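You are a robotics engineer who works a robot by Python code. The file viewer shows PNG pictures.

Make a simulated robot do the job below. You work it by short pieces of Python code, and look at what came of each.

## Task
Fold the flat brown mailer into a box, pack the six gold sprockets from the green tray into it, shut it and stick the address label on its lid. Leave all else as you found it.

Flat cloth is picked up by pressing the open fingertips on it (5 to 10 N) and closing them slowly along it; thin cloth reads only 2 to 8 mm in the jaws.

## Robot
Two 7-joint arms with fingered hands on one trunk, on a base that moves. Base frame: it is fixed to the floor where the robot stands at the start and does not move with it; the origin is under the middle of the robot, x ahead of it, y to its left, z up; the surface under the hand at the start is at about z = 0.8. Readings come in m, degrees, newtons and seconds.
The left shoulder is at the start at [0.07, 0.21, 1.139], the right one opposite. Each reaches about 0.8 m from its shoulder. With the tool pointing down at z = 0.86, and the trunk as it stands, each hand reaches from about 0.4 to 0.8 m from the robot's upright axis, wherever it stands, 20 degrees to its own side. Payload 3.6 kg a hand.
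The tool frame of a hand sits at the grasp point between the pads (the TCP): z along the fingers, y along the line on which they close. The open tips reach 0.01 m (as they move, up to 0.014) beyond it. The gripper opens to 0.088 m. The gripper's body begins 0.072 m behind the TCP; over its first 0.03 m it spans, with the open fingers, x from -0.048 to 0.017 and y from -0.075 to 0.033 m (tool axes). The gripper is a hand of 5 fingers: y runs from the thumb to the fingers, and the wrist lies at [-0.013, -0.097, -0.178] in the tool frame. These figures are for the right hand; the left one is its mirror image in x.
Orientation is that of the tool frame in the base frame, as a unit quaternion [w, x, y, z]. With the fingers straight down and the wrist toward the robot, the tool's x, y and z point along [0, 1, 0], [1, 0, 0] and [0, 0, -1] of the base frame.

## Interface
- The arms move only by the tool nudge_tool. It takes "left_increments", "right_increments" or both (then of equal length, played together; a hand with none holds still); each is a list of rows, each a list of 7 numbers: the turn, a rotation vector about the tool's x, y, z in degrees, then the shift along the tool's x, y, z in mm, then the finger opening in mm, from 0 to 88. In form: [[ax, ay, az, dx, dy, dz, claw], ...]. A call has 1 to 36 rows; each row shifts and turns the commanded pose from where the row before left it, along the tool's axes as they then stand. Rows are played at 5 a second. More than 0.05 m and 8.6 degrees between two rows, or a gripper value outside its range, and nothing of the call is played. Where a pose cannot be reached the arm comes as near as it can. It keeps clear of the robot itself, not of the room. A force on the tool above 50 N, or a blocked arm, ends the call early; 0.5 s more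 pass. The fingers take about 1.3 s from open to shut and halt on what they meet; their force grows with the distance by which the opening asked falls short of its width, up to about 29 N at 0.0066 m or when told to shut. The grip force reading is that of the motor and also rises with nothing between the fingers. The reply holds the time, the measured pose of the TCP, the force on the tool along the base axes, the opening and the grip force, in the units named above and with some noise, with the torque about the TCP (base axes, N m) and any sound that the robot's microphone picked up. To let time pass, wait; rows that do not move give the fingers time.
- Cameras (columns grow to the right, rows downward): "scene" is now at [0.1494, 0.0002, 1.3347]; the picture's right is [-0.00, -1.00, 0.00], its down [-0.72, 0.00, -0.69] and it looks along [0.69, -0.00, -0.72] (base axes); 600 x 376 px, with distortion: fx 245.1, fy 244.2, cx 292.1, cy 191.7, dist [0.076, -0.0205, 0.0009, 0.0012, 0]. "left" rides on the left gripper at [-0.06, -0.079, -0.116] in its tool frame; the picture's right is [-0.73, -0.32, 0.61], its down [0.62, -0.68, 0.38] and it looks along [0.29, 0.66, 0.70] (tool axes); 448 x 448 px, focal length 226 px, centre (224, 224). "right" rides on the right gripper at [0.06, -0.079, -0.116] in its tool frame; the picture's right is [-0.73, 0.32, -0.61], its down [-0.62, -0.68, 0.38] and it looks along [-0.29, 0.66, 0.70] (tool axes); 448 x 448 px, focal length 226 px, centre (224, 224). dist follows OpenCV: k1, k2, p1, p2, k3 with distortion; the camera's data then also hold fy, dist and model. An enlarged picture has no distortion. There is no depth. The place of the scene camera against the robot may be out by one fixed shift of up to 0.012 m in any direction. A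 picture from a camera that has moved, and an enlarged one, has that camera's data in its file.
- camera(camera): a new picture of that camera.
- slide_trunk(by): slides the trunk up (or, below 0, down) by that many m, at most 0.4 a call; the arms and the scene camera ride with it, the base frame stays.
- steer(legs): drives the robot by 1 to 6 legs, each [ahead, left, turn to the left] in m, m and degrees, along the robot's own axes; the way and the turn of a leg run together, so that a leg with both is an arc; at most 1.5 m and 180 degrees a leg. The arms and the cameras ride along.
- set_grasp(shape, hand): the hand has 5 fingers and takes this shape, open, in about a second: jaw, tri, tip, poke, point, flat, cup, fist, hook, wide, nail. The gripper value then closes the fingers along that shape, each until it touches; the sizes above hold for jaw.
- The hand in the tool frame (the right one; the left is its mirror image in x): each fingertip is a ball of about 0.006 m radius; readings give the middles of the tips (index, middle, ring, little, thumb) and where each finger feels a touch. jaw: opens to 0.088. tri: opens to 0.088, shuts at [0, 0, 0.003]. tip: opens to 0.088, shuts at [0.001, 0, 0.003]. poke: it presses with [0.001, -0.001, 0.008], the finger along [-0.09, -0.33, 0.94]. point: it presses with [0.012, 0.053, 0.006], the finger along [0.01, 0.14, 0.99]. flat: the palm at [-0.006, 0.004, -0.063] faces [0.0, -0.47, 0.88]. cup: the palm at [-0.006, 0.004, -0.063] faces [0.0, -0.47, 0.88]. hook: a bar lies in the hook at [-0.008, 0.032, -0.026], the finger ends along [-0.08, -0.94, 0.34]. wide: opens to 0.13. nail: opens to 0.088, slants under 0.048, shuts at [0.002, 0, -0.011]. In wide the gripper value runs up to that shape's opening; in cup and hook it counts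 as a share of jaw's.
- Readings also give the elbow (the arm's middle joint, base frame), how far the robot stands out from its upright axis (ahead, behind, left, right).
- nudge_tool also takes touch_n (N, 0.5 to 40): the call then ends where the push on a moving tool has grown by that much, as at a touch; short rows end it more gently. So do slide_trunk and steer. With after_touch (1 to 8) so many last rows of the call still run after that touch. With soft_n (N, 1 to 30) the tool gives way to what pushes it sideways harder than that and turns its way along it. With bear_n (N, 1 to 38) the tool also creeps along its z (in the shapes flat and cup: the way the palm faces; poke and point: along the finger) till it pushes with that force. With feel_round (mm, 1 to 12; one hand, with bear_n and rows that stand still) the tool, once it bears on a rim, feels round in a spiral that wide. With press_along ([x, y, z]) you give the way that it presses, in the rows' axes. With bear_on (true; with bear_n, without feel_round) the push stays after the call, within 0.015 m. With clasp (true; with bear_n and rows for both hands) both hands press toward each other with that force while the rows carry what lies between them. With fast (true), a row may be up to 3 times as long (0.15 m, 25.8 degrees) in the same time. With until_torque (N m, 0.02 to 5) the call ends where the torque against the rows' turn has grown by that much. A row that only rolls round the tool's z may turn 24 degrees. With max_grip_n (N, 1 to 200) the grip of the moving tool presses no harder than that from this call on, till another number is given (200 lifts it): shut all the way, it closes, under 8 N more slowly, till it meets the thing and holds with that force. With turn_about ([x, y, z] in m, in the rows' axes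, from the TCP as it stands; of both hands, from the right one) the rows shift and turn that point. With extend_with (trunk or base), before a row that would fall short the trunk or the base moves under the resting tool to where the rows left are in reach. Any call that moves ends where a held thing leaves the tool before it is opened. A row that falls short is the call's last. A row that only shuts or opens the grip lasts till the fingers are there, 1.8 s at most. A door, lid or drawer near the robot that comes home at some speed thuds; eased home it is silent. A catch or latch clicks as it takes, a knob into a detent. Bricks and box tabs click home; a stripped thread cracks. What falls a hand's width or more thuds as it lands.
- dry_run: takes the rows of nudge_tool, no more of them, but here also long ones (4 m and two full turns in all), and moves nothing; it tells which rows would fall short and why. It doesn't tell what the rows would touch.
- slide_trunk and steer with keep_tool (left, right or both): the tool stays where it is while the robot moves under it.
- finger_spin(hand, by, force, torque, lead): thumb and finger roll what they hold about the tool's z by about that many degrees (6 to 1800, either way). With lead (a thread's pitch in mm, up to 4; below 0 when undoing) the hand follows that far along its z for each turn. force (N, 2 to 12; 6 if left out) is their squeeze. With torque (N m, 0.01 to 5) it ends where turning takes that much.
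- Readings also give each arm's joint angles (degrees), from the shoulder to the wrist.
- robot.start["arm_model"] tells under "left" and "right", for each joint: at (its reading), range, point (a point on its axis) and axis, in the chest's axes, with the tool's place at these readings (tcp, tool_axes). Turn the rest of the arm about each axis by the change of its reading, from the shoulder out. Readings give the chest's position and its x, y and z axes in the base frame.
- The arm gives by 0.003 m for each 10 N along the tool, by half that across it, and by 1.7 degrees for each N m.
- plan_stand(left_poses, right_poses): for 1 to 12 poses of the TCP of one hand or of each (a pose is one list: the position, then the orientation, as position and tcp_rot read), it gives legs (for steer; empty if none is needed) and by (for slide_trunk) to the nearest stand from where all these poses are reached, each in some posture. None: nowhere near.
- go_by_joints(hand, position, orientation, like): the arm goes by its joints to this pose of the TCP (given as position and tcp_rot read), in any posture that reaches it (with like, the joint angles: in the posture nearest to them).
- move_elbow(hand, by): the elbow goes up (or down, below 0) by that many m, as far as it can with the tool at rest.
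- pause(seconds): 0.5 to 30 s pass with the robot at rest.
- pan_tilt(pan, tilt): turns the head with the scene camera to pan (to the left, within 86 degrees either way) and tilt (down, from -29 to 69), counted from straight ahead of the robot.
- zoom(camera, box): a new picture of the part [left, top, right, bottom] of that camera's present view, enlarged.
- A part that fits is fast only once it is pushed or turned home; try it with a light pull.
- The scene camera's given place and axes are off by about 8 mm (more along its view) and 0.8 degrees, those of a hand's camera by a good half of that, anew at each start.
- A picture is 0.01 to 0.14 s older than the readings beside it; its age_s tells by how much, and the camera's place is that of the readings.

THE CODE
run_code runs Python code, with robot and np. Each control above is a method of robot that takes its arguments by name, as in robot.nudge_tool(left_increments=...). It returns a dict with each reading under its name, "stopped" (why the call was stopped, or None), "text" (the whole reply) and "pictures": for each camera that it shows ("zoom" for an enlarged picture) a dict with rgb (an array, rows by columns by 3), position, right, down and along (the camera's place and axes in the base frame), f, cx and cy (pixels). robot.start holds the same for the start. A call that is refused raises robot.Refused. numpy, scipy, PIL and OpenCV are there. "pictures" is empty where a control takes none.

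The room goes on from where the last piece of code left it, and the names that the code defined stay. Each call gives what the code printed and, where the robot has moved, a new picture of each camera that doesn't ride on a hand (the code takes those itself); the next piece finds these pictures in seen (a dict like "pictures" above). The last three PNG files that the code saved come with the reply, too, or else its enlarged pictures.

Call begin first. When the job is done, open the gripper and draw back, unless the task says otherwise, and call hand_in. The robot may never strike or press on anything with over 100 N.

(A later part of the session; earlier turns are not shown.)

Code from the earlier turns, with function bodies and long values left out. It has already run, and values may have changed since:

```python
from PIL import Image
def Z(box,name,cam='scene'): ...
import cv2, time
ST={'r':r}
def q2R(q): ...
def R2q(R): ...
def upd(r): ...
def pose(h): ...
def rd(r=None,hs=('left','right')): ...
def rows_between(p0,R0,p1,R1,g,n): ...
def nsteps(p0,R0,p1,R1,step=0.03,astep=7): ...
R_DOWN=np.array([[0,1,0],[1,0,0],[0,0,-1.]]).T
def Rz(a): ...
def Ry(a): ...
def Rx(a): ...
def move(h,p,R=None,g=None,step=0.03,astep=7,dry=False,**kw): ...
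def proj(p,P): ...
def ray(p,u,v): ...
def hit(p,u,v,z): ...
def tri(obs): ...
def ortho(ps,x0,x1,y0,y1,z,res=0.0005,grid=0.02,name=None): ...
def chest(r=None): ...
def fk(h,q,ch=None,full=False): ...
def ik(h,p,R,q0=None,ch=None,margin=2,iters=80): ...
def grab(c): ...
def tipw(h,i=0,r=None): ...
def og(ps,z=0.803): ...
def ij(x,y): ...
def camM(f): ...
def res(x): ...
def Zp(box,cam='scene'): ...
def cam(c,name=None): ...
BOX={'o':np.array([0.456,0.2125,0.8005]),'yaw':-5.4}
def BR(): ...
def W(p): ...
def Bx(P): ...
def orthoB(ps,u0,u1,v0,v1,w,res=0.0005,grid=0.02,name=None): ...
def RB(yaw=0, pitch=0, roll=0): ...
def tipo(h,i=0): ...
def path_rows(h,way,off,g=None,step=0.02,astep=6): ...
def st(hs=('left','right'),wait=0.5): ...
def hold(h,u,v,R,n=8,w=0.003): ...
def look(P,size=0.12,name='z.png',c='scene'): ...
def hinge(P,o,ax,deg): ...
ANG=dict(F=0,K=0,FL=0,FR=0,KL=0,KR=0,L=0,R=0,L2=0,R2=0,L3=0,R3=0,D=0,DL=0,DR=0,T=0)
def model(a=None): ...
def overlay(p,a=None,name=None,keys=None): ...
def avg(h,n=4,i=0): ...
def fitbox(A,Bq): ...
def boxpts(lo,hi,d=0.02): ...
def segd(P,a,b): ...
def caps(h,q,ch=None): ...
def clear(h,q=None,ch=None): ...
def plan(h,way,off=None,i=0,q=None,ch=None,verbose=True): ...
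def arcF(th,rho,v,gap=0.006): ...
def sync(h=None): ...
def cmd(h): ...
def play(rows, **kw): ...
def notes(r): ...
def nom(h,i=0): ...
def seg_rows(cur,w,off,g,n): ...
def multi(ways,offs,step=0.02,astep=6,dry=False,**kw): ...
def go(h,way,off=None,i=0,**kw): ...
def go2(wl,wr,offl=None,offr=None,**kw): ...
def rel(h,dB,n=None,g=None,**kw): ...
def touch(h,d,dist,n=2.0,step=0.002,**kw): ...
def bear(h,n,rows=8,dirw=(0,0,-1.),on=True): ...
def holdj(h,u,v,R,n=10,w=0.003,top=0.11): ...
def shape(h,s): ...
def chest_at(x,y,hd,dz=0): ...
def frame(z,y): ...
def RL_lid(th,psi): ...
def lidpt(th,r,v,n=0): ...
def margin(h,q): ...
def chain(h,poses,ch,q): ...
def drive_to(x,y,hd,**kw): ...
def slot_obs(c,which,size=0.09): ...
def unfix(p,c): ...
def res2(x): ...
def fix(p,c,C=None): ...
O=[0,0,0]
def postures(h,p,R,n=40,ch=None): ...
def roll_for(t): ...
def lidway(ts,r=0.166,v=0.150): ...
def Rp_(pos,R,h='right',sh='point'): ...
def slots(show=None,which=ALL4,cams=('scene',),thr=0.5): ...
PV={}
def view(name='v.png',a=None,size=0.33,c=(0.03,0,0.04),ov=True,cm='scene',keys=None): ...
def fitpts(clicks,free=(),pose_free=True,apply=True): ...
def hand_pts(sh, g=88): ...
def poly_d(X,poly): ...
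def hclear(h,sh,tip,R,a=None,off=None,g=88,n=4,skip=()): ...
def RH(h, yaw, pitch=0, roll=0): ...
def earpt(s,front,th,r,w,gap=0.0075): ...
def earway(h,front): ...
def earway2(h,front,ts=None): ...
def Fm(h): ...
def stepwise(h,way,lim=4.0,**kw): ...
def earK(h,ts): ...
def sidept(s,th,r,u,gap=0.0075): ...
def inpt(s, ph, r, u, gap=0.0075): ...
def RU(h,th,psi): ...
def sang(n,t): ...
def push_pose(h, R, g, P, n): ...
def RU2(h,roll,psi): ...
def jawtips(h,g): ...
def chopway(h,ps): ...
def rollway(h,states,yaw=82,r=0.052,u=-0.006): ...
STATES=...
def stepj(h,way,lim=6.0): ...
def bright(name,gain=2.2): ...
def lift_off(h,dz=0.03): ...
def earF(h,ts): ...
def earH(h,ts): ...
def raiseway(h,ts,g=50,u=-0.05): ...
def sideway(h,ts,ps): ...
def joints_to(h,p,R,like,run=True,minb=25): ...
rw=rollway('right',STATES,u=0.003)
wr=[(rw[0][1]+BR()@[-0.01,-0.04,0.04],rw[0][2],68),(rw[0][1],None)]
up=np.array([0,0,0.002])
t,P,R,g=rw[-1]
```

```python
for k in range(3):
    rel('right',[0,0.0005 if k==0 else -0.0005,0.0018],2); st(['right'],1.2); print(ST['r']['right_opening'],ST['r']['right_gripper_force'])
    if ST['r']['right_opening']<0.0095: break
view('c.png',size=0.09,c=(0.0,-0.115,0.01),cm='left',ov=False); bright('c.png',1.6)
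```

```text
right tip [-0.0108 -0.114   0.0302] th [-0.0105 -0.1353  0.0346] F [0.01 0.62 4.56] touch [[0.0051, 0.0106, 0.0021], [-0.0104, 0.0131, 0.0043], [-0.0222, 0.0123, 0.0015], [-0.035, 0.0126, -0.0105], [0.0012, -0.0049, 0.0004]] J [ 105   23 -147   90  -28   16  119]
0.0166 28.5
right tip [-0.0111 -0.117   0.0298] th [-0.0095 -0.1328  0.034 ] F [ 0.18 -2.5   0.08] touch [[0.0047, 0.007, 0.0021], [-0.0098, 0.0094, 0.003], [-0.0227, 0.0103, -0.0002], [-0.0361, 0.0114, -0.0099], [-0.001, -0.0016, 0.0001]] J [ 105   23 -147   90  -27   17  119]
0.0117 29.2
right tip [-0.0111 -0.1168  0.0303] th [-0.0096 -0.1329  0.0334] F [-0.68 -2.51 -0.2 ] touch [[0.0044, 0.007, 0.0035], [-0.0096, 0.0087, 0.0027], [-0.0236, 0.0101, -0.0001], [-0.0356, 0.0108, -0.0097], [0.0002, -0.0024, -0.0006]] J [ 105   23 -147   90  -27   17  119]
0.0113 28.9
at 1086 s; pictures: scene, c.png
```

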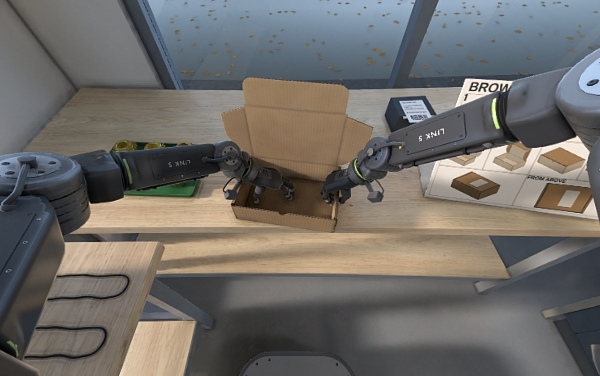

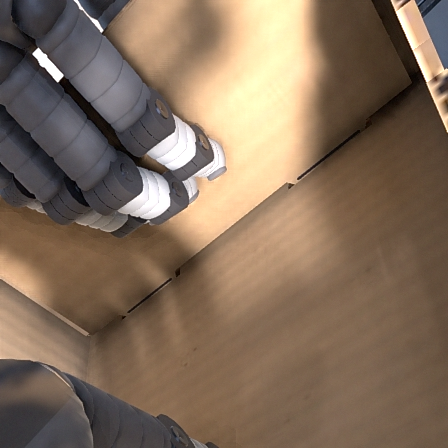

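```python
for k in range(4):
    rel('right',[0,-0.0015,0.0],2); st(['right'],1.2); print(ST['r']['right_opening'],ST['r']['right_gripper_force'])
    if ST['r']['right_opening']<0.0085 or np.linalg.norm(Fm('right'))>8: break
view('c.png',size=0.09,c=(0.0,-0.115,0.01),cm='left',ov=False); bright('c.png',1.6)
```

```text
right tip [-0.0139 -0.1173  0.0293] th [-0.0097 -0.1334  0.0336] F [-0.42  3.21  0.13] touch [[0.004, 0.0067, 0.0027], [-0.01, 0.009, 0.0033], [-0.0234, 0.0102, -0.0007], [-0.0363, 0.0105, -0.0095], [0.0006, -0.0026, 0.0006]] J [ 105   23 -147   90  -27   17  119]
0.0104 27.6
right tip [-0.0143 -0.1201  0.0297] th [-0.0102 -0.1362  0.034 ] F [-1.09  5.39  0.26] touch [[0.0066, 0.0063, 0.0029], [-0.0097, 0.0093, 0.0028], [-0.0228, 0.0101, -0.0003], [-0.035, 0.0102, -0.0098], [0.0003, -0.0027, 0.0004]] J [ 105   23 -147   90  -28   17  119]
0.0104 27.5
right tip [-0.0141 -0.1204  0.0301] th [-0.011  -0.1366  0.0332] F [-1.07  5.61 -0.01] touch [[0.0049, 0.0068, 0.0035], [-0.0083, 0.0091, 0.0026], [-0.0243, 0.0096, 0.0004], [-0.0352, 0.0106, -0.01], [0.0012, -0.0021, 0.0015]] J [ 105   23 -147   90  -27   17  119]
0.0088 22.6
right tip [-0.0136 -0.1203  0.0319] th [-0.0101 -0.1367  0.035 ] F [-0.92  5.7  -0.14] touch [[0.0051, 0.0069, 0.0041], [-0.009, 0.0092, 0.0027], [-0.0228, 0.0098, -0.0003], [-0.035, 0.0102, -0.0103], [0.0004, -0.0019, 0.0002]] J [ 105   24 -148   91  -28   17  119]
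0.0088 23.7
at 1098 s; pictures: scene, c.png
```

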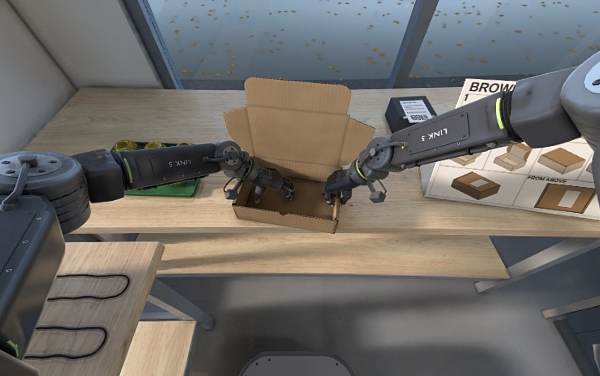

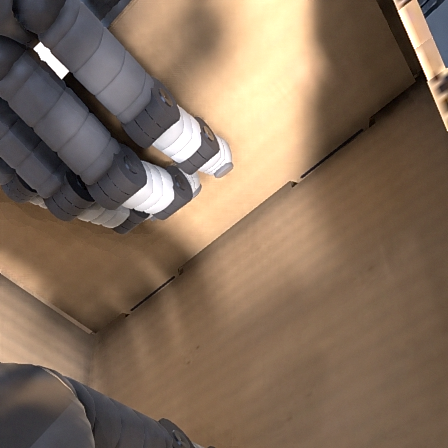

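```python
rel('right',[0,0.002,0],2); st(['right'],1.0); print(ST['r']['right_opening'],ST['r']['right_gripper_force'])
rel('right',[0,0,0],2,g=0); st(['right'],1.5); print(ST['r']['right_opening'],ST['r']['right_gripper_force'])
for k in range(2):
    rel('right',[0,0,-0.0018],2); st(['right'],1.2); print(ST['r']['right_opening'],ST['r']['right_gripper_force'])
view('c.png',size=0.09,c=(0.0,-0.115,0.01),cm='left',ov=False); bright('c.png',1.6)
view('a.png',size=0.09,c=(-0.02,-0.125,0.04),ov=False); view('b.png',size=0.09,c=(-0.04,-0.13,0.04),cm='right',ov=False)
```

```text
right tip [-0.0145 -0.12    0.0325] th [-0.0106 -0.1366  0.035 ] F [-0.85  2.84 -0.01] touch [[0.0052, 0.0058, 0.0039], [-0.0092, 0.0076, 0.0023], [-0.0238, 0.009, -0.0013], [-0.036, 0.0096, -0.0099], [0.0007, -0.0027, 0.0019]] J [ 105   23 -148   91  -27   17  119]
0.0072 16.5
right tip [-0.014  -0.1219  0.0314] th [-0.0106 -0.1368  0.034 ] F [-0.27  2.39  0.12] touch [[0.0064, 0.0065, 0.0027], [-0.0134, 0.0077, 0.0053], [-0.0233, 0.0088, -0.0007], [-0.0363, 0.0082, -0.0098], [0.0006, -0.0028, 0.0022]] J [ 105   23 -147   91  -28   17  119]
0.006 29.3
right tip [-0.0145 -0.121   0.0306] th [-0.0114 -0.1362  0.033 ] F [-3.1   2.94  2.58] touch [[0.006, 0.0065, 0.003], [-0.009, 0.0084, 0.0029], [-0.0231, 0.0092, -0.001], [-0.0348, 0.0092, -0.0099], [0.0006, -0.0028, 0.0024]] J [ 105   23 -147   90  -27   17  119]
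0.0061 29.1
right tip [-0.0143 -0.121   0.0301] th [-0.0112 -0.1361  0.0325] F [-2.12  1.98  6.85] touch [[0.0063, 0.0059, 0.0039], [-0.0065, 0.0074, 0.0015], [-0.023, 0.0094, -0.0009], [-0.0356, 0.0089, -0.0087], [0.0015, -0.0027, 0.0017]] J [ 105   23 -147   90  -27   17  119]
0.0067 29.3
at 1110 s; pictures: scene, c.png, a.png, b.png
```

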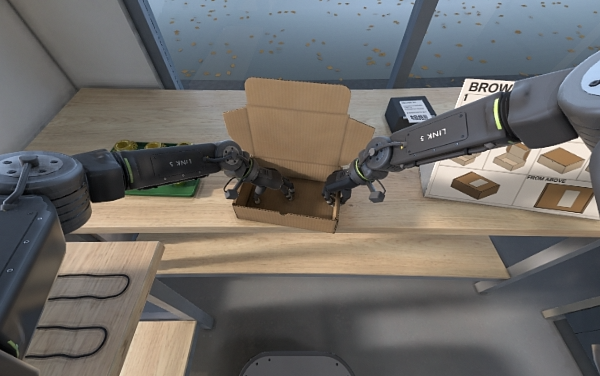

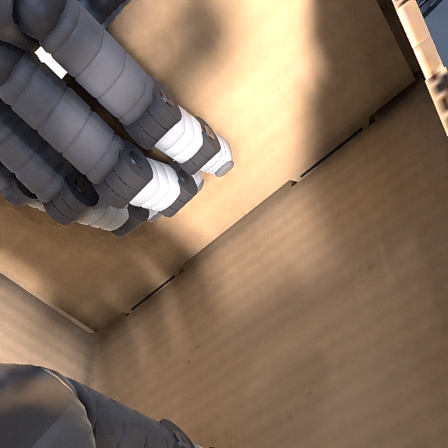

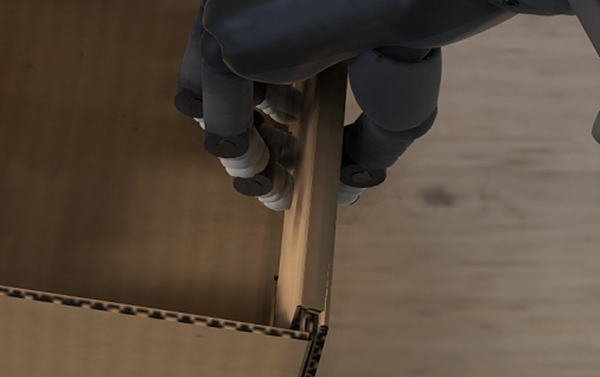

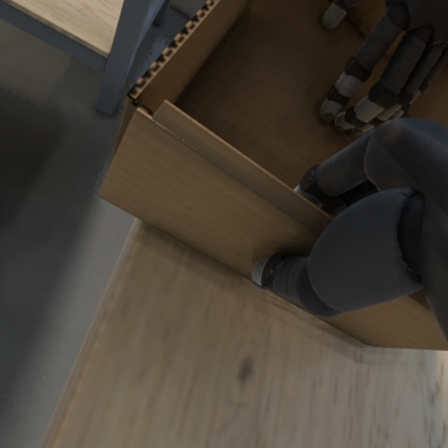

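```python
view('a.png',size=0.03,c=(-0.045,-0.123,0.004),cm='left',ov=False); bright('a.png',1.6)
view('b.png',size=0.03,c=(0.045,-0.123,0.004),cm='left',ov=False); bright('b.png',1.8)
view('c.png',size=0.05,c=(-0.07,-0.125,0.05),ov=False); bright('c.png',1.5)
print(ST['r']['text'][-600:])
```

```text
006], [-0.0348, 0.0123, -0.0108], [0.001, -0.006, 0.0022]]
right_touch: [[0.0063, 0.0059, 0.0039], [-0.0065, 0.0074, 0.0015], [-0.023, 0.0094, -0.0009], [-0.0356, 0.0089, -0.0087], [0.0015, -0.0027, 0.0017]]
right_joint angles: [104.7, 23.3, -147.3, 90.2, -27.4, 17.1, 118.9]
right_elbow: [0.1839, -0.0801, 1.2379]
trunk travel left (down, up): [-0.728, 0.212]
robot x, y, heading: [-0.1692, 0.2349, 0.0]
stands out: [0.598, 0.267, 0.414, 0.392]
chest position: [-0.1677, 0.2349, 1.1899]
chest axes: [[1.0, 0.0021, -0.0009], [-0.0021, 1.0, -0.0002], [0.0009, 0.0002, 1.0]]
head pan, tilt: [0.1, 54.0]
at 1113 s; pictures: a.png, b.png, c.png
```

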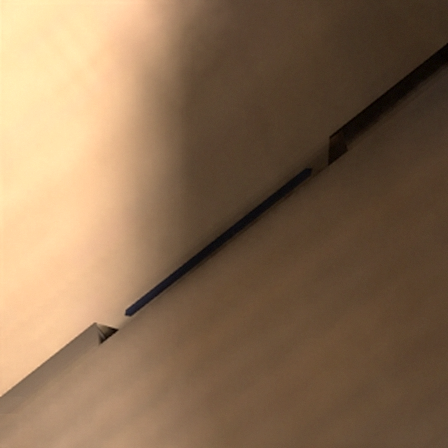

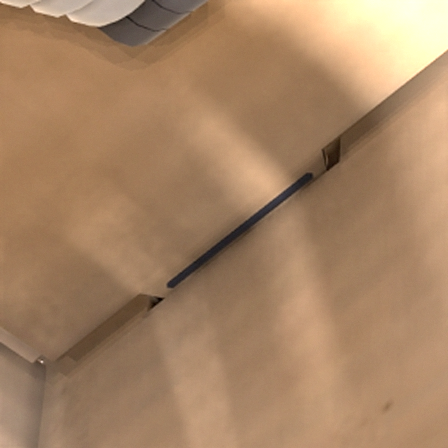

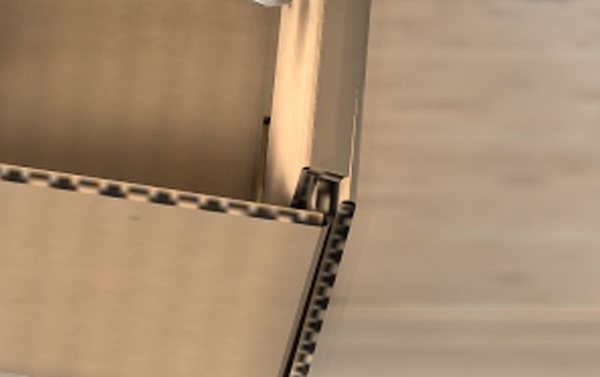

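```python
rel('right',[0,0.001,0.001],2,g=9); st(['right'],1.5); print(ST['r']['right_opening'],ST['r']['right_gripper_force'],ST['r']['right_fingertips'])
view('a.png',size=0.03,c=(-0.045,-0.123,0.004),cm='left',ov=False); bright('a.png',1.6)
rel('right',[0,0,0],2,g=4); st(['right'],1.5); print(ST['r']['right_opening'],ST['r']['right_gripper_force'])
view('b.png',size=0.03,c=(-0.045,-0.123,0.004),cm='left',ov=False); bright('b.png',1.6)
```

```text
>> heard: click, click
right tip [-0.0122 -0.1198  0.0297] th [-0.011  -0.1381  0.032 ] F [-0.98  1.11  0.89] touch [[0.0054, 0.0062, 0.0046], [-0.0099, 0.0076, 0.0032], [-0.0238, 0.0081, 0.0006], [-0.0357, 0.0082, -0.0105], [0.0008, -0.0027, 0.0009]] J [ 105   23 -148   90  -27   17  119]
0.0104 7.4 [[0.0048, 0.0105, 0.0027], [-0.009, 0.0127, 0.0016], [-0.0229, 0.0135, 0.0018], [-0.0361, 0.0143, -0.0098], [0.0012, -0.0077, 0.0027]]
right tip [-0.0129 -0.1213  0.03  ] th [-0.0113 -0.1373  0.0323] F [-0.46  0.36  0.39] touch [[0.0037, 0.0054, 0.0038], [-0.0102, 0.0079, 0.0026], [-0.0229, 0.0089, 0.0001], [-0.0354, 0.0087, -0.0103], [0.0019, -0.0031, 0.0019]] J [ 105   23 -147   90  -27   17  119]
0.0073 15.4
at 1122 s; pictures: scene, a.png, b.png
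```

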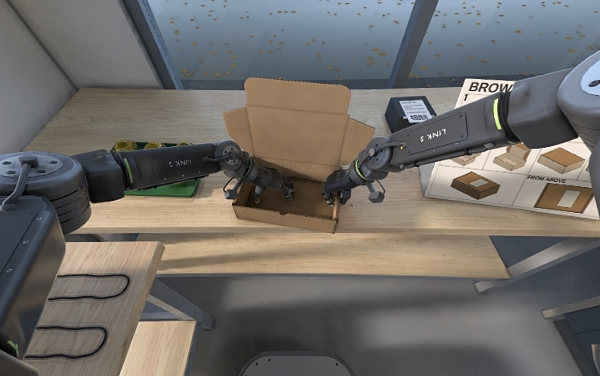

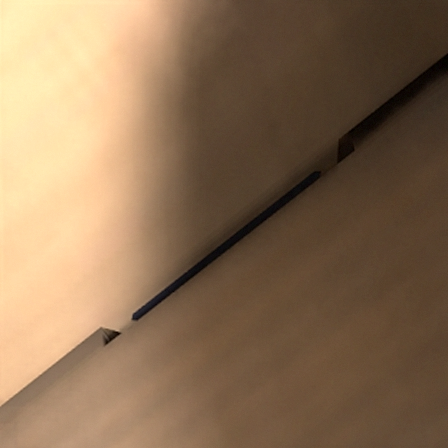

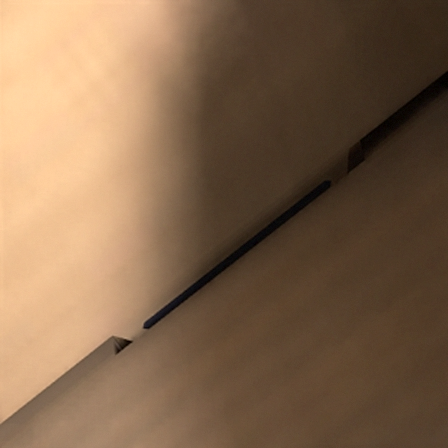

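```python
rel('right',[0,0,0],2,g=10); st(['right'],1.0)
rel('right',[0,0,0],2,g=16); st(['right'],1.0)
rel('right',[0,0,0],3,g=40); st(['right'],2.0)
ANG.update(R=90,R2=90,R3=90,FR=90,KR=90)
view('a.png',size=0.03,c=(-0.045,-0.123,0.004),cm='left',ov=False); bright('a.png',1.6)
view('b.png',size=0.10,c=(0.0,-0.12,0.02),cm='left',ov=False); bright('b.png',1.4)
view('c.png',size=0.2,c=(0.0,0,0.04))
```

```text
right tip [-0.013  -0.1193  0.0288] th [-0.0104 -0.1385  0.0325] F [-0.15  0.62  0.83] touch [[0.0049, 0.0067, 0.004], [-0.0103, 0.0081, 0.0035], [-0.0245, 0.0107, 0.0012], None, [0.0025, -0.0033, 0.0011]] J [ 105   23 -148   90  -27   17  119]
right tip [-0.0112 -0.1181  0.0284] th [-0.0112 -0.1435  0.0325] F [ 0.09  1.15 -0.29] touch [None, [-0.0093, 0.009, 0.005], [-0.0242, 0.0096, 0.0009], None, None] J [ 105   23 -148   90  -27   17  119]
right tip [-0.0108 -0.1037  0.027 ] th [-0.0126 -0.156   0.0334] F [ 0.1  -0.12  0.2 ] touch None J [ 105   24 -147   91  -29   17  121]
at 1134 s; pictures: scene, a.png, b.png, c.png
```

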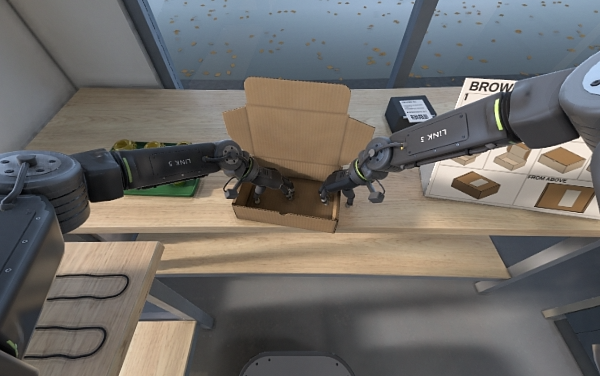

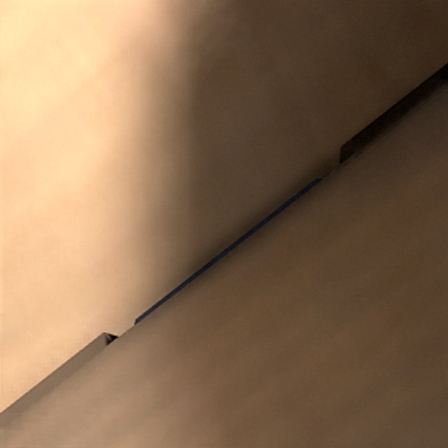

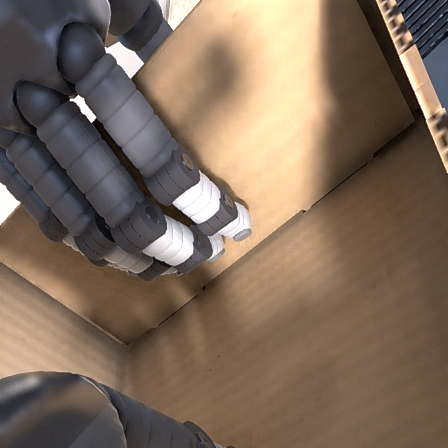

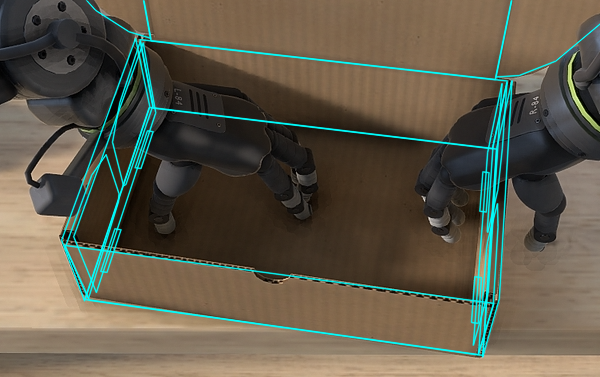

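```python
BOX['o']=W([-0.001,-0.0025,0])
lift_off('left',0.03); sync('right')
go('right',[(W([-0.008,-0.1275,0.05]),RH('right',82,0))],off=O,step=0.01)
go('left',[(W([-0.005,0.047,0.11]),None),(W([-0.008,0.1275,0.11]),RH('left',82,0),40),(W([-0.008,0.1275,0.05]),None)],off=O)
play({'left':[[0,0,0,0,0,0,0]],'right':[[0,0,0,0,0,0,0]]},max_grip_n=8); st(wait=1.0)
def carry_box(o,yaw,dry=False):
    o=np.array([*o,0.8005]); Rr=Rz(yaw-BOX['yaw']); ws={}
    for h in('left','right'):
        p,R=cmd(h); ws[h]=[(o+Rr@(p-BOX['o']),Rr@R)]
    if dry:
        for h in ws: plan(h,ws[h],off=O)
        return go2(ws['left'],ws['right'],offl=O,offr=O,dry=True)
    go2(ws['left'],ws['right'],offl=O,offr=O,step=0.005,astep=1.5); BOX['o']=o; BOX['yaw']=yaw
carry_box((0.415,0.265),-1.0,dry=True)
view('a.png',size=0.3,c=(0,0,0.05))
```

```text
left tip [-0.0126  0.1199  0.0472] th [-0.0109  0.1381  0.0481] F [-0.53 -2.59 -0.17] touch [[-0.0047, -0.0001, 0.0029], [0.0099, 0.0019, 0.0039], [0.0243, 0.0042, 0.0015], [0.0365, 0.0062, -0.0102], [-0.0008, -0.0086, 0.0016]] J [  79   37 -102   72  -55   53  106]
right tip [-0.0113 -0.1188  0.045 ] th [-0.0086 -0.1366  0.0466] F [0.28 2.51 0.  ] touch [[0.0036, 0.0049, 0.0026], [-0.0108, 0.0061, 0.0031], [-0.0241, 0.0079, 0.0], None, [-0.0002, -0.0042, 0.0019]] J [ 104   32 -142   94  -29   16  115]
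left [0.015 0.147 0.05 ] err 0.000 [  79   36 -101   65  -54   52  108] (0.098, 'palm', 'table')
right [ 0.051 -0.105  0.05 ] err 0.000 [  93   26 -129   69  -27   36  104] (0.097, 'palm', 'table')
every row is in reach 4
at 1146 s; pictures: scene, a.png
```

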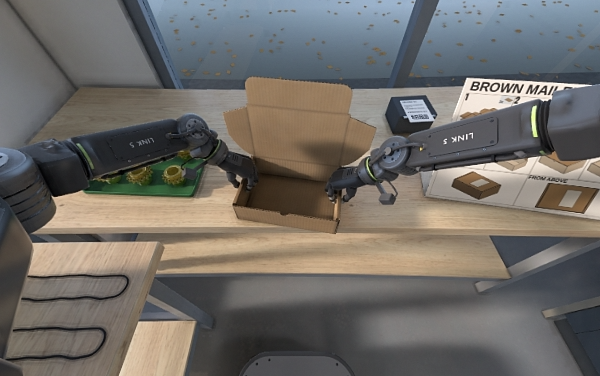

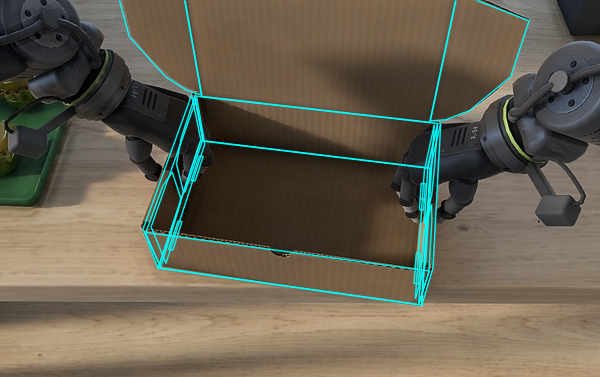

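```python
go2([(cmd('left')[0]+[0,0,0.003],None)],[(cmd('right')[0]+[0,0,0.003],None)],offl=O,offr=O,step=0.002)
carry_box((0.415,0.265),-1.0)
go2([(cmd('left')[0]-[0,0,0.003],None)],[(cmd('right')[0]-[0,0,0.003],None)],offl=O,offr=O,step=0.002); st()
play({'left':[[0,0,0,0,0,0,40]]*2,'right':[[0,0,0,0,0,0,40]]*2},max_grip_n=200); upd(robot.pause(seconds=0.5)); sync()
go2([(cmd('left')[0]+[0,0,0.09],None)],[(cmd('right')[0]+[0,0,0.09],None)],offl=O,offr=O)
go2([(W([-0.04,0.24,0.2]),RH('left',55,8),88)],[(W([-0.05,-0.22,0.18]),RH('right',55,8),88)],offl=O,offr=O); st()
view('a.png',size=0.22,c=(0,0,0.06)); view('b.png',size=0.15,c=(0,0,0.03),cm='right')
upd(robot.pan_tilt(pan=25,tilt=50)); PV['t']=look(np.array([0.5,0.67,0.82]),0.2,'c.png')
```

```text
left tip [-0.013   0.1211  0.048 ] th [-0.0113  0.1392  0.0488] F [-0.12 -3.83  0.3 ] touch [[-0.0049, -0.0005, 0.0036], [0.0102, 0.0028, 0.0042], [0.0239, 0.006, 0.001], [0.0368, 0.0059, -0.0101], [-0.0006, -0.0093, 0.0022]] J [  79   36 -102   67  -54   52  109]
right tip [-0.0143 -0.1175  0.0473] th [-0.0118 -0.135   0.0491] F [-0.13  3.49 -0.17] touch [[0.0051, 0.0047, 0.0032], [-0.0103, 0.007, 0.0029], [-0.0241, 0.0083, -0.001], None, [0.0002, -0.0041, 0.0018]] J [  94   26 -130   71  -27   35  104]
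left tip [-0.0174  0.1974  0.2043] th [-0.0697  0.2815  0.1907] F [ 0.26 -0.14  0.08] touch None J [  99   66 -105   94  -58   46  137]
right tip [-0.0254 -0.177   0.1851] th [-0.0771 -0.2584  0.1726] F [ 0.23  0.05 -0.01] touch None J [ 122   54 -140  106  -52   21  147]
at 1160 s; pictures: scene, a.png, b.png, c.png
```

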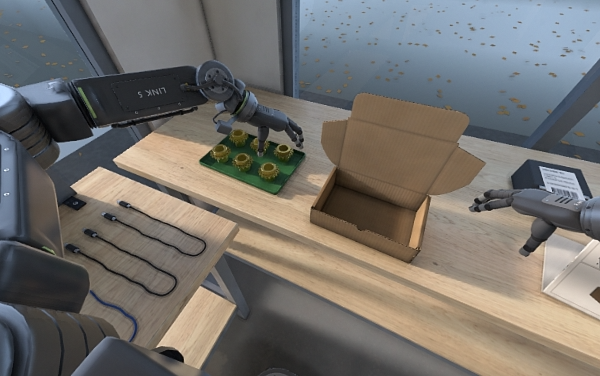

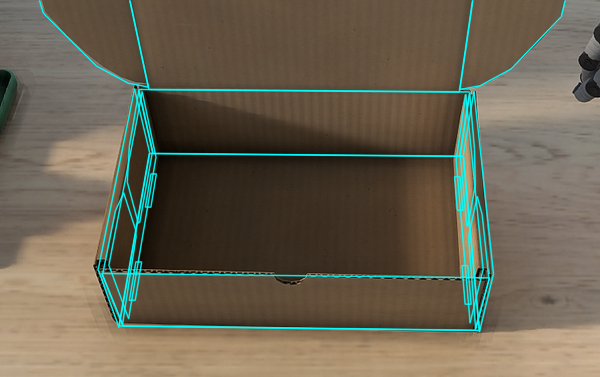

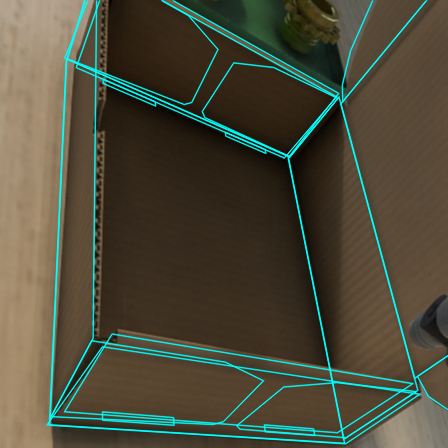

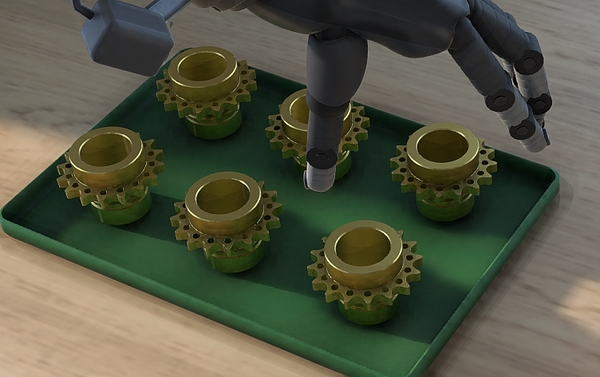

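```python
R=Rz(10)@Ry(-15)@R_DOWN
wl=[(np.array([0.42,0.66,1.0]),R)]; plan('left',wl,off=O); go('left',wl,off=O); st(['left'])
PV['l']=look(np.array([0.5,0.67,0.83]),0.2,'a.png','left')
PV['t']=look(np.array([0.5,0.62,0.82]),0.16,'c.png')
```

```text
left [-0.002  0.395  0.2  ] err 0.078 [ 121   66 -145   79  -55   16  170] (0.18, 'palm', 'tray')
  >> left hand out of reach, approached as far as the arm can: row 10 (row 10: joint 6, 7 at its end (1 is at the shoulder); short by 0.012 m and 6.0 degrees)
left tip [0.0373 0.3475 0.2076] th [-0.0587  0.3626  0.1843] F [-0.26 -0.04 -0.4 ] touch None J [  27   35    9  100 -139   81  173]
at 1167 s; pictures: scene, a.png, c.png
```

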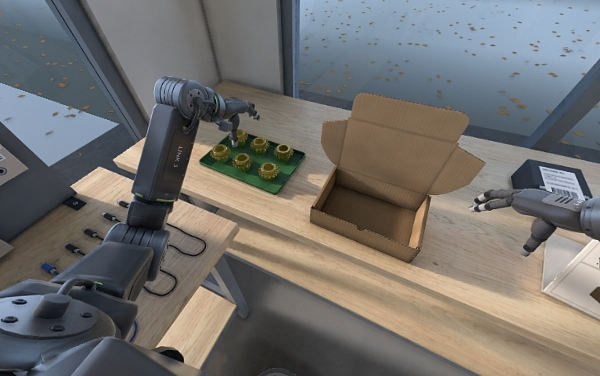

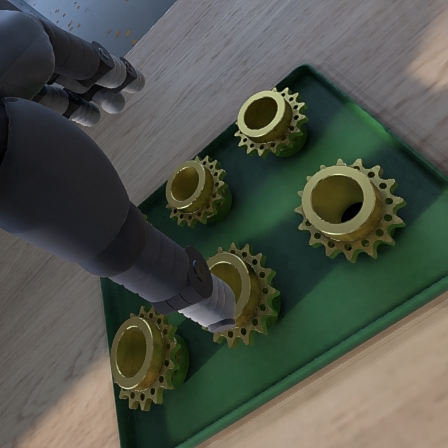

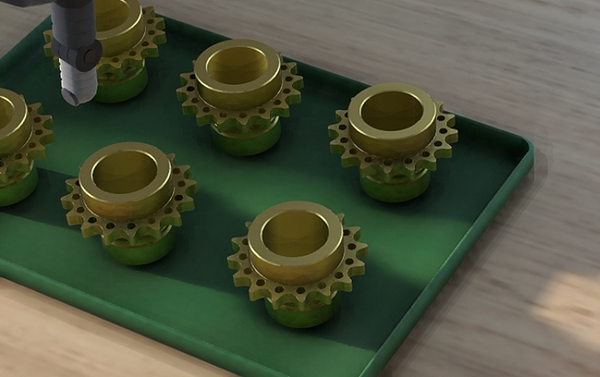

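```python
for a,b in (((295,233),(338,203)),((392,110),(260,113)),((237,66),(185,185))):
    X,e=tri([(PV['t'],*a),(PV['l'],*b)]); print(X,np.round(e,4))
zt=X[2]
PV['t2']=look(np.array([0.5,0.68,0.82]),0.2,None)
o1=ortho(PV['t2'],0.38,0.62,0.50,0.82,zt,0.0005,0.02); o2=ortho(PV['l'],0.38,0.62,0.50,0.82,zt,0.0005,0.02)
Image.fromarray(np.hstack([o1,o2])).save('a.png')
```

```text
[0.4407 0.5877 0.8515] [0.0007 0.0007]
[0.5423 0.5849 0.853 ] [0.0004 0.0004]
[0.5406 0.6766 0.8527] [0.0002 0.0002]
at 1169 s; pictures: a.png
```

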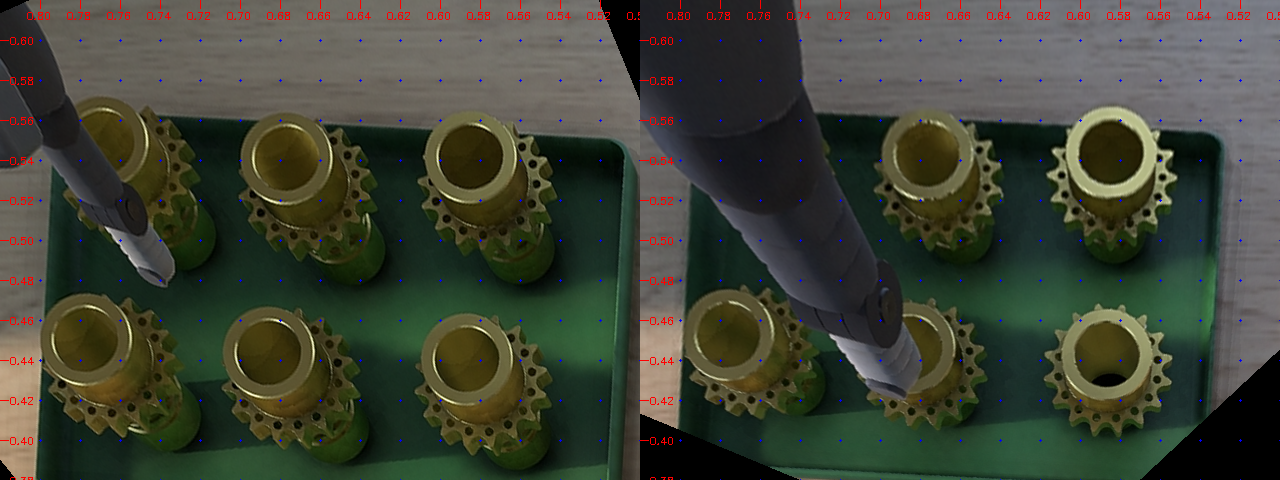

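```python
SPR=[(0.441,0.587),(0.542,0.585),(0.444,0.686),(0.5405,0.677),(0.4505,0.777),(0.549,0.770)]
PL=[(0.043,-0.073),(0.043,0.0),(0.043,0.073),(-0.030,-0.073),(-0.030,0.0),(-0.030,0.073)]
ANG.update(F=88,K=89); BOX['o']=W([0.001,0.001,0])
for yaw in (45,60,75,90):
    for roll in (0,10,18):
        R=RB(-yaw,0,roll)
        cs=[min(hclear('left','jaw',W([u,v,w]),R,off=O,g=58,skip=('base',))[0] for w in (0.045,0.08)) for u,v in PL]
        print(yaw,roll,np.round(R@np.array([0,0,-1.]),2),[c for c in cs[:3]],min(cs[3:]))
shape('left','tri'); rel('left',[0,0,0],4,g=46); st(['left']); print(ST['r']['left_fingertips'],ST['r']['left_opening'])
Image.new('RGB',(8,8)).save('n.png')
```

```text
45 0 [0. 0. 1.] [(-8, 'palm', 'D'), (-8, 'palm', 'D'), (-8, 'palm', 'D')] (14, 'index', 'R3')
45 10 [-0.12 -0.12  0.98] [(-6, 'curl', 'K'), (-6, 'curl', 'K'), (-6, 'curl', 'K')] (10, 'index', 'R3')
45 18 [-0.22 -0.21  0.95] [(-7, 'curl', 'D'), (-7, 'curl', 'D'), (-7, 'curl', 'D')] (7, 'index', 'R3')
60 0 [0. 0. 1.] [(-10, 'palm', 'D'), (-10, 'palm', 'D'), (-10, 'palm', 'D')] (8, 'index', 'R3')
60 10 [-0.15 -0.08  0.98] [(-7, 'curl', 'D'), (-7, 'curl', 'D'), (-7, 'curl', 'D')] (6, 'index', 'R3')
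60 18 [-0.27 -0.15  0.95] [(-7, 'curl', 'D'), (-7, 'curl', 'D'), (-7, 'curl', 'D')] (4, 'index', 'R3')
75 0 [0. 0. 1.] [(-9, 'palm', 'D'), (-9, 'palm', 'D'), (-9, 'palm', 'D')] (5, 'thumb', 'L3')
75 10 [-0.17 -0.04  0.98] [(-6, 'curl', 'K'), (-6, 'curl', 'K'), (-6, 'curl', 'K')] (4, 'index', 'R3')
75 18 [-0.3  -0.07  0.95] [(-2, 'curl', 'D'), (-2, 'curl', 'D'), (-2, 'curl', 'D')] (4, 'index', 'R3')
90 0 [0. 0. 1.] [(-14, 'wrist', 'D'), (-14, 'wrist', 'D'), (-13, 'wrist', 'DL')] (4, 'thumb', 'L3')
90 10 [-0.17  0.    0.98] [(2, 'curl', 'K'), (2, 'curl', 'K'), (2, 'curl', 'K')] (3, 'thumb', 'L3')
90 18 [-0.31  0.01  0.95] [(6, 'curl', 'D'), (6, 'curl', 'D'), (2, 'thumb', 'L3')] (2, 'thumb', 'L3')
left tip [0.0163 0.3466 0.2015] th [-0.04    0.3599  0.1892] F [ 0.04  0.28 -0.21] touch None J [  27   35    9  100 -139   81  173]
[[-0.0074, 0.0284, 0.0031], [0.0069, 0.0296, 0.0032], [0.0208, -0.0061, -0.0468], [0.0308, -0.0066, -0.0524], [-0.0001, -0.0302, 0.0014]] 0.0456
at 1175 s; pictures: scene, n.png
```

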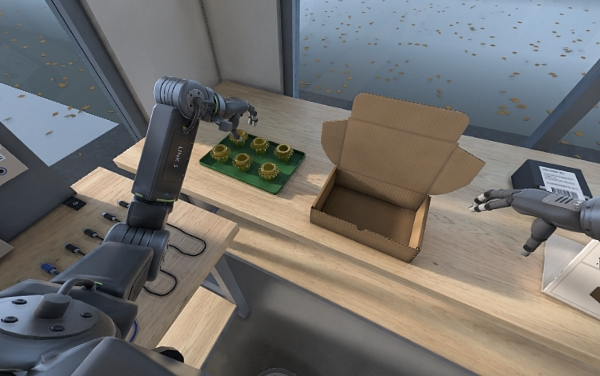

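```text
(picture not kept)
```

```python
def RS(yaw,roll=15): return Rz(yaw)@Rx(roll)@R_DOWN
RPL=RB(-90,0,15)
def pickyaw(i): return [-20,-10,0,5,12,15][i]
for hd,x,y,dz in ((0,-0.08,0.25,0.05),(0,-0.04,0.25,0.05),(8,-0.04,0.25,0.05),(0,-0.04,0.25,0.0),(0,-0.01,0.25,0.03)):
    ch=chest_at(x,y,hd,dz); out=[]
    for i in range(6):
        ps=[(np.array([*SPR[i],0.96]),RS(pickyaw(i))),(np.array([*SPR[i],0.849]),RS(pickyaw(i))),(np.array([*SPR[i],0.96]),RS(pickyaw(i))),(W([-0.02,PL[i][1],0.16]),RPL),(W([*PL[i],0.048]),RPL)]
        w,mc,qs=chain('left',ps,ch,np.array([70,60,-75,100,70,-60,20.])); out.append((round(w,3),int(min(margin('left',q) for q in qs))))
    print(hd,x,y,dz,out)
Image.new('RGB',(8,8)).save('n.png')
```

```text
0 -0.08 0.25 0.05 [(0.0, 24), (0.0, 20), (0.0, 22), (0.0, 19), (0.0, 23), (0.0, 22)]
0 -0.04 0.25 0.05 [(0.0, 21), (0.0, 18), (0.0, 22), (0.0, 17), (0.0, 24), (0.0, 21)]
8 -0.04 0.25 0.05 [(0.0, 21), (0.0, 18), (0.0, 19), (0.0, 17), (0.0, 21), (0.0, 20)]
0 -0.04 0.25 0.0 [(0.0, 18), (0.0, 12), (0.0, 16), (0.0, 11), (0.0, 17), (0.0, 14)]
0 -0.01 0.25 0.03 [(0.0, 15), (0.0, 15), (0.0, 15), (0.0, 14), (0.0, 17), (0.0, 15)]
at 1175 s; pictures: n.png
```

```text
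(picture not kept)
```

```python
sync('left'); rel('left',[0,0,0.03],3)
p=np.array([0.40,0.64,1.04]); R=RS(-20)
assert joints_to('left',p,R,[75,65,-75,100,75,-55,10])
st(['left']); sync('left')
go('right',[(W([-0.08,-0.22,0.2]),RH('right',50,8))],off=O)
drive_to(-0.07,0.25,0,keep_tool='both'); upd(robot.pan_tilt(pan=25,tilt=52))
def goP(h,way,off=O,minc=0.015,**kw):
    q,e,mc=plan(h,way,off=off,verbose=False)
    if e>0.003 or mc[0]<minc:
        plan(h,way,off=off); raise RuntimeError('plan: err %.3f %s'%(e,mc))
    return go(h,way,off=off,**kw)
goP('left',[(np.array([*SPR[0],0.90]),RS(pickyaw(0)),64)]); st(['left'])
def sprview(i,name='a.png'):
    P=np.array([*SPR[i],0.8525]); pl=look(P,0.07,None,'left'); ps=look(P,0.08,None); ims=[]
    for p_ in (pl,ps):
        o=ortho(p_,P[0]-0.05,P[0]+0.05,P[1]-0.05,P[1]+0.05,P[2],0.00025,0); cv2.circle(o,(200,200),92,(0,255,255),1); cv2.circle(o,(200,200),66,(0,255,255),1); ims.append(o)
    Image.fromarray(np.hstack(ims)).save(name)
sprview(0)
```

```text
>> left hand out of reach, approached as far as the arm can: row 1 (row 1: joint 6, 7 at its end (1 is at the shoulder); short by 0.007 m and 0.0 degrees)
target [ 81.  72. -73.  96.  72. -62.   1.] 0.0 from [  27.8   35.     9.1  100.5 -138.9   81.   172.9] (0.102, 'upper', 'bench') (102, 'index', 'DL')
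[76.4, 72.2, -68.1, 96.6, 71.2, -62.8, 0.9]
left tip [0.0028 0.3596 0.2338] th [-0.0505  0.3848  0.2372] F [ 0.21 -0.14 -0.02] touch None J [ 76  72 -68  96  71 -63   1]
  >> cut short: leg 1
chest [-0.1572, 0.2368, 1.1876] [-0.1558, 0.2359, -0.2]
left tip [0.0571 0.3013 0.0922] th [-0.013   0.3317  0.0947] F [ 0.27 -0.06  0.15] touch None J [ 64  60 -75  90  54 -48  14]
at 1189 s; pictures: scene, a.png
```

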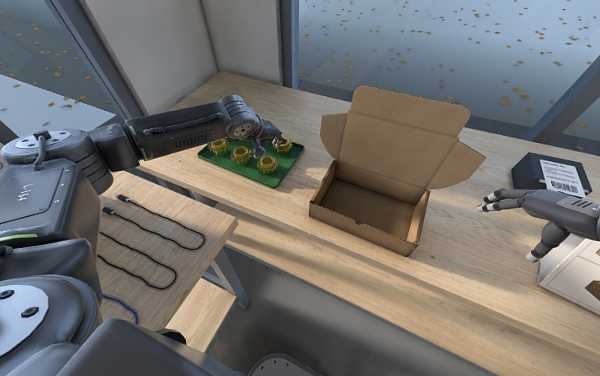

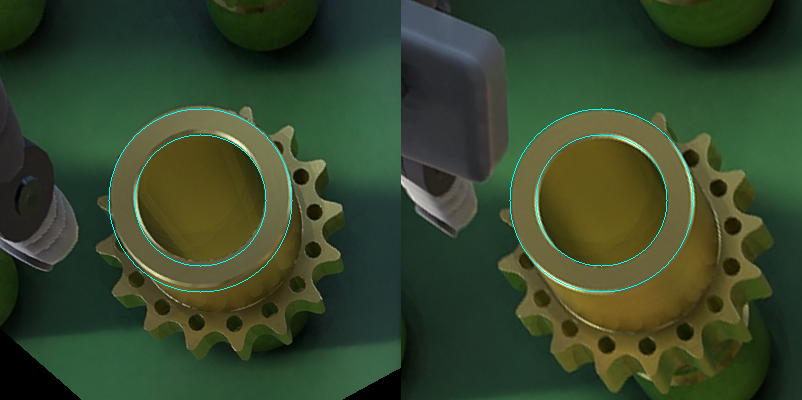

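```python
print(ST['r']['right_joint angles'])
assert joints_to('right',W([-0.08,-0.27,0.2]),RH('right',45,8),[85,60,-95,115,80,-40,15])
st(['right']); sync('right')
drive_to(-0.07,0.25,0,keep_tool='both'); st()
sprview(0)
go('left',[(np.array([*SPR[0],0.866]),RS(pickyaw(0)),64)],off=O,step=0.01); r=touch('left',[0,0,-1],0.024,2.0,step=0.0015); st(['left']); print(pose('left')[0],[np.round(tipw('left',i),4) for i in (0,1,4)])
PV['l']=look(np.array([*SPR[0],0.845]),0.06,'b.png','left'); look(np.array([*SPR[0],0.845]),0.08,'c.png');
```

```text
[132.4, 57.8, -148.0, 117.8, -74.0, 17.7, 173.1]
target [ 88.  76. -93. 117.  91. -41.  -4.] 0.0 from [ 132.4   57.8 -148.   117.8  -74.    17.7  173.1] (0.171, 'palm', 'card') (80, 'index', 'DR')
[91.1, 76.4, -96.1, 117.3, 91.1, -40.3, -4.6]
right tip [-0.0497 -0.2337  0.2049] th [-0.1151 -0.305   0.193 ] F [ 0.52 -0.09  0.08] touch None J [ 91  76 -96 117  91 -40  -5]
chest [-0.0741, 0.2501, 1.1927] [-0.0817, 0.2509, -0.0]
left tip [0.0555 0.3022 0.0941] th [-0.0147  0.3327  0.0966] F [ 0.26 -0.14 -0.51] touch None J [ 58  72 -74 111  45 -50  28]
right tip [-0.0518 -0.2323  0.2037] th [-0.1172 -0.3036  0.1919] F [ 0.28 -0.1   0.4 ] touch None J [ 89  92 -95 133  88 -40  -4]
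  >> stopped in row 16 (left hand): the force on the tool changed by as much as was asked; the commanded pose now lies on the row's line, as far along as the tool got
left tip [0.0519 0.3018 0.0407] th [-0.0183  0.3322  0.0445] F [ 1.14 -0.83  0.27] touch [[-0.0075, 0.0328, 0.0044], None, None, None, None] J [ 52  69 -76 107  37 -45  32]
[0.44   0.5854 0.8462] [array([0.4732, 0.5668, 0.8412]), array([0.478 , 0.5794, 0.8451]), array([0.4035, 0.5985, 0.845 ])]
at 1206 s; pictures: scene, a.png, b.png, c.png
```

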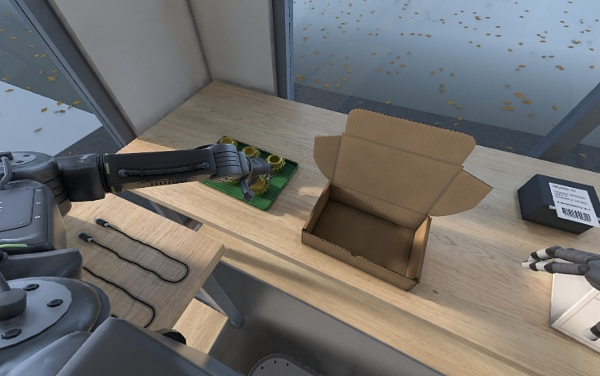

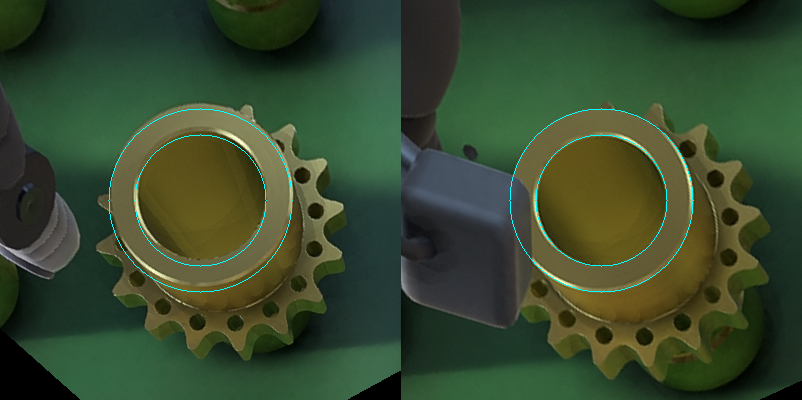

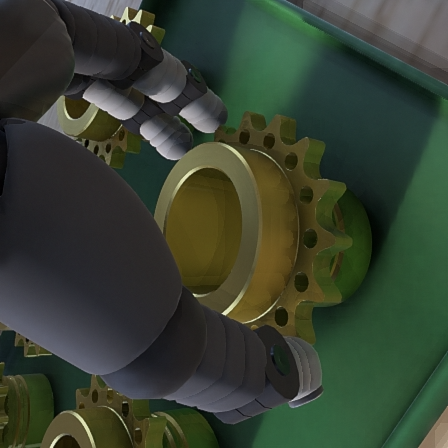

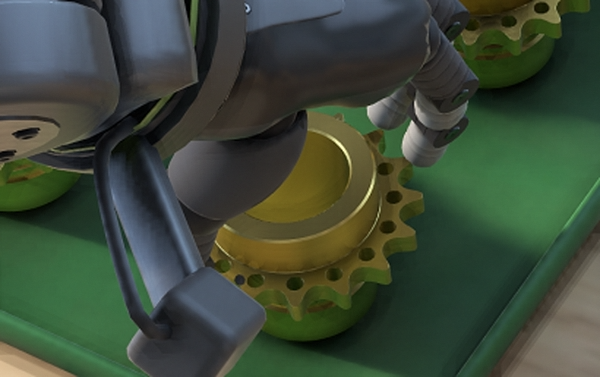

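```python
go('left',[(np.array([*SPR[0],0.8492]),RS(pickyaw(0)))],off=O,step=0.002)
rel('left',[0,0,0],1,g=30,max_grip_n=24); rel('left',[0,0,0],3); st(['left']); print(ST['r']['left_opening'],ST['r']['left_gripper_force'],ST['r']['left_fingertips'])
rel('left',[0,0,0.03],6); st(['left'],1.0); print(ST['r']['left_opening'],ST['r']['left_gripper_force'],ST['r']['left_wrist_torque'])
P=pose('left')[0]; look(P-[0,0,0.015],0.07,'b.png','left'); look(P-[0,0,0.015],0.09,'c.png');
```

```text
left tip [0.0461 0.3061 0.0436] th [-0.0086  0.3317  0.0458] F [-1.06  0.45  2.52] touch [[-0.0069, 0.0328, 0.0092], [0.0069, 0.0233, 0.0018], None, None, [-0.0012, -0.0326, 0.0106]] J [ 52  70 -76 107  38 -46  31]
0.039 23.7 [[-0.0066, 0.0313, 0.0032], [0.0078, 0.0258, 0.0032], [0.0206, -0.0042, -0.0556], [0.0307, -0.0052, -0.0596], [0.0002, -0.0287, 0.0031]]
left tip [0.047  0.307  0.0732] th [-0.0077  0.3325  0.0754] F [-0.21 -0.37 -2.76] touch [[-0.0069, 0.0334, 0.0088], [0.0074, 0.0224, 0.0016], None, None, [-0.0019, -0.033, 0.0095]] J [ 55  71 -74 110  42 -49  29]
0.039 24.1 [0.02, -0.01, 0.0]
at 1216 s; pictures: scene, b.png, c.png
```

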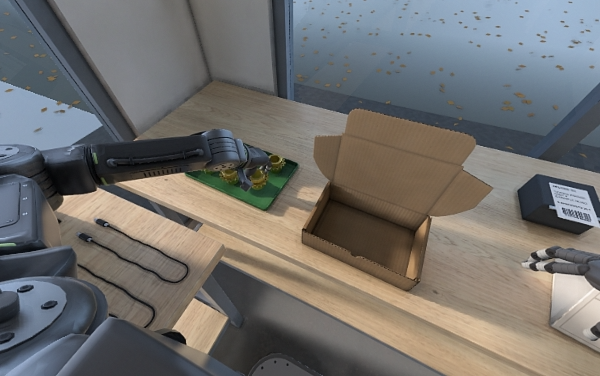

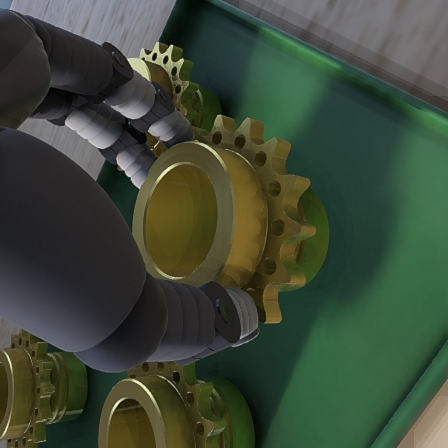

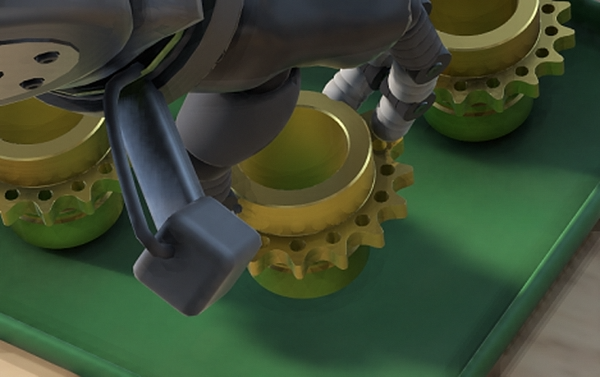

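```python
rel('left',[0,0,-0.024],4); touch('left',[0,0,-1],0.012,2.5,step=0.001); print(pose('left')[0])
rel('left',[0,0,0],2,g=60); rel('left',[0,0,0],2); upd(robot.pause(seconds=0.5)); sync('left')
go('left',[(np.array([*SPR[0],0.8515]),RS(pickyaw(0)))],off=O,step=0.002)
rel('left',[0,0,0],1,g=30,max_grip_n=24); rel('left',[0,0,0],3); st(['left']); print(ST['r']['left_opening'],ST['r']['left_gripper_force'],ST['r']['left_fingertips'])
rel('left',[0,0,0.03],6); st(['left'],1.0); print(ST['r']['left_opening'],ST['r']['left_gripper_force'],ST['r']['left_wrist_torque'])
P=pose('left')[0]; look(P-[0,0,0.015],0.07,'b.png','left'); look(P-[0,0,0.015],0.09,'c.png');
```

```text
>> stopped in row 8 (left hand): the force on the tool changed by as much as was asked; the commanded pose now lies on the row's line, as far along as the tool got
[0.441  0.589  0.8491]
left tip [0.0411 0.3058 0.0455] th [-0.0055  0.3301  0.0498] F [ 0.37  0.44 -0.17] touch [[-0.0064, 0.0209, 0.0045], [0.0055, 0.0219, 0.0029], None, None, [-0.0003, -0.0224, 0.0016]] J [ 52  70 -75 107  39 -45  30]
0.0343 17.9 [[-0.0081, 0.0246, 0.0039], [0.0064, 0.0256, 0.0041], [0.0203, -0.0042, -0.0555], [0.0313, -0.005, -0.0607], [0.0003, -0.0274, 0.0015]]
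left tip [0.0376 0.3053 0.0756] th [-0.0078  0.3296  0.078 ] F [-0.02  0.1  -2.84] touch [[-0.0068, 0.0204, 0.0038], [0.0063, 0.0207, 0.0026], None, None, [-0.0001, -0.0237, 0.0028]] J [ 54  72 -73 110  43 -48  28]
0.0343 17.5 [-0.01, 0.01, 0.0]
at 1231 s; pictures: scene, b.png, c.png
```

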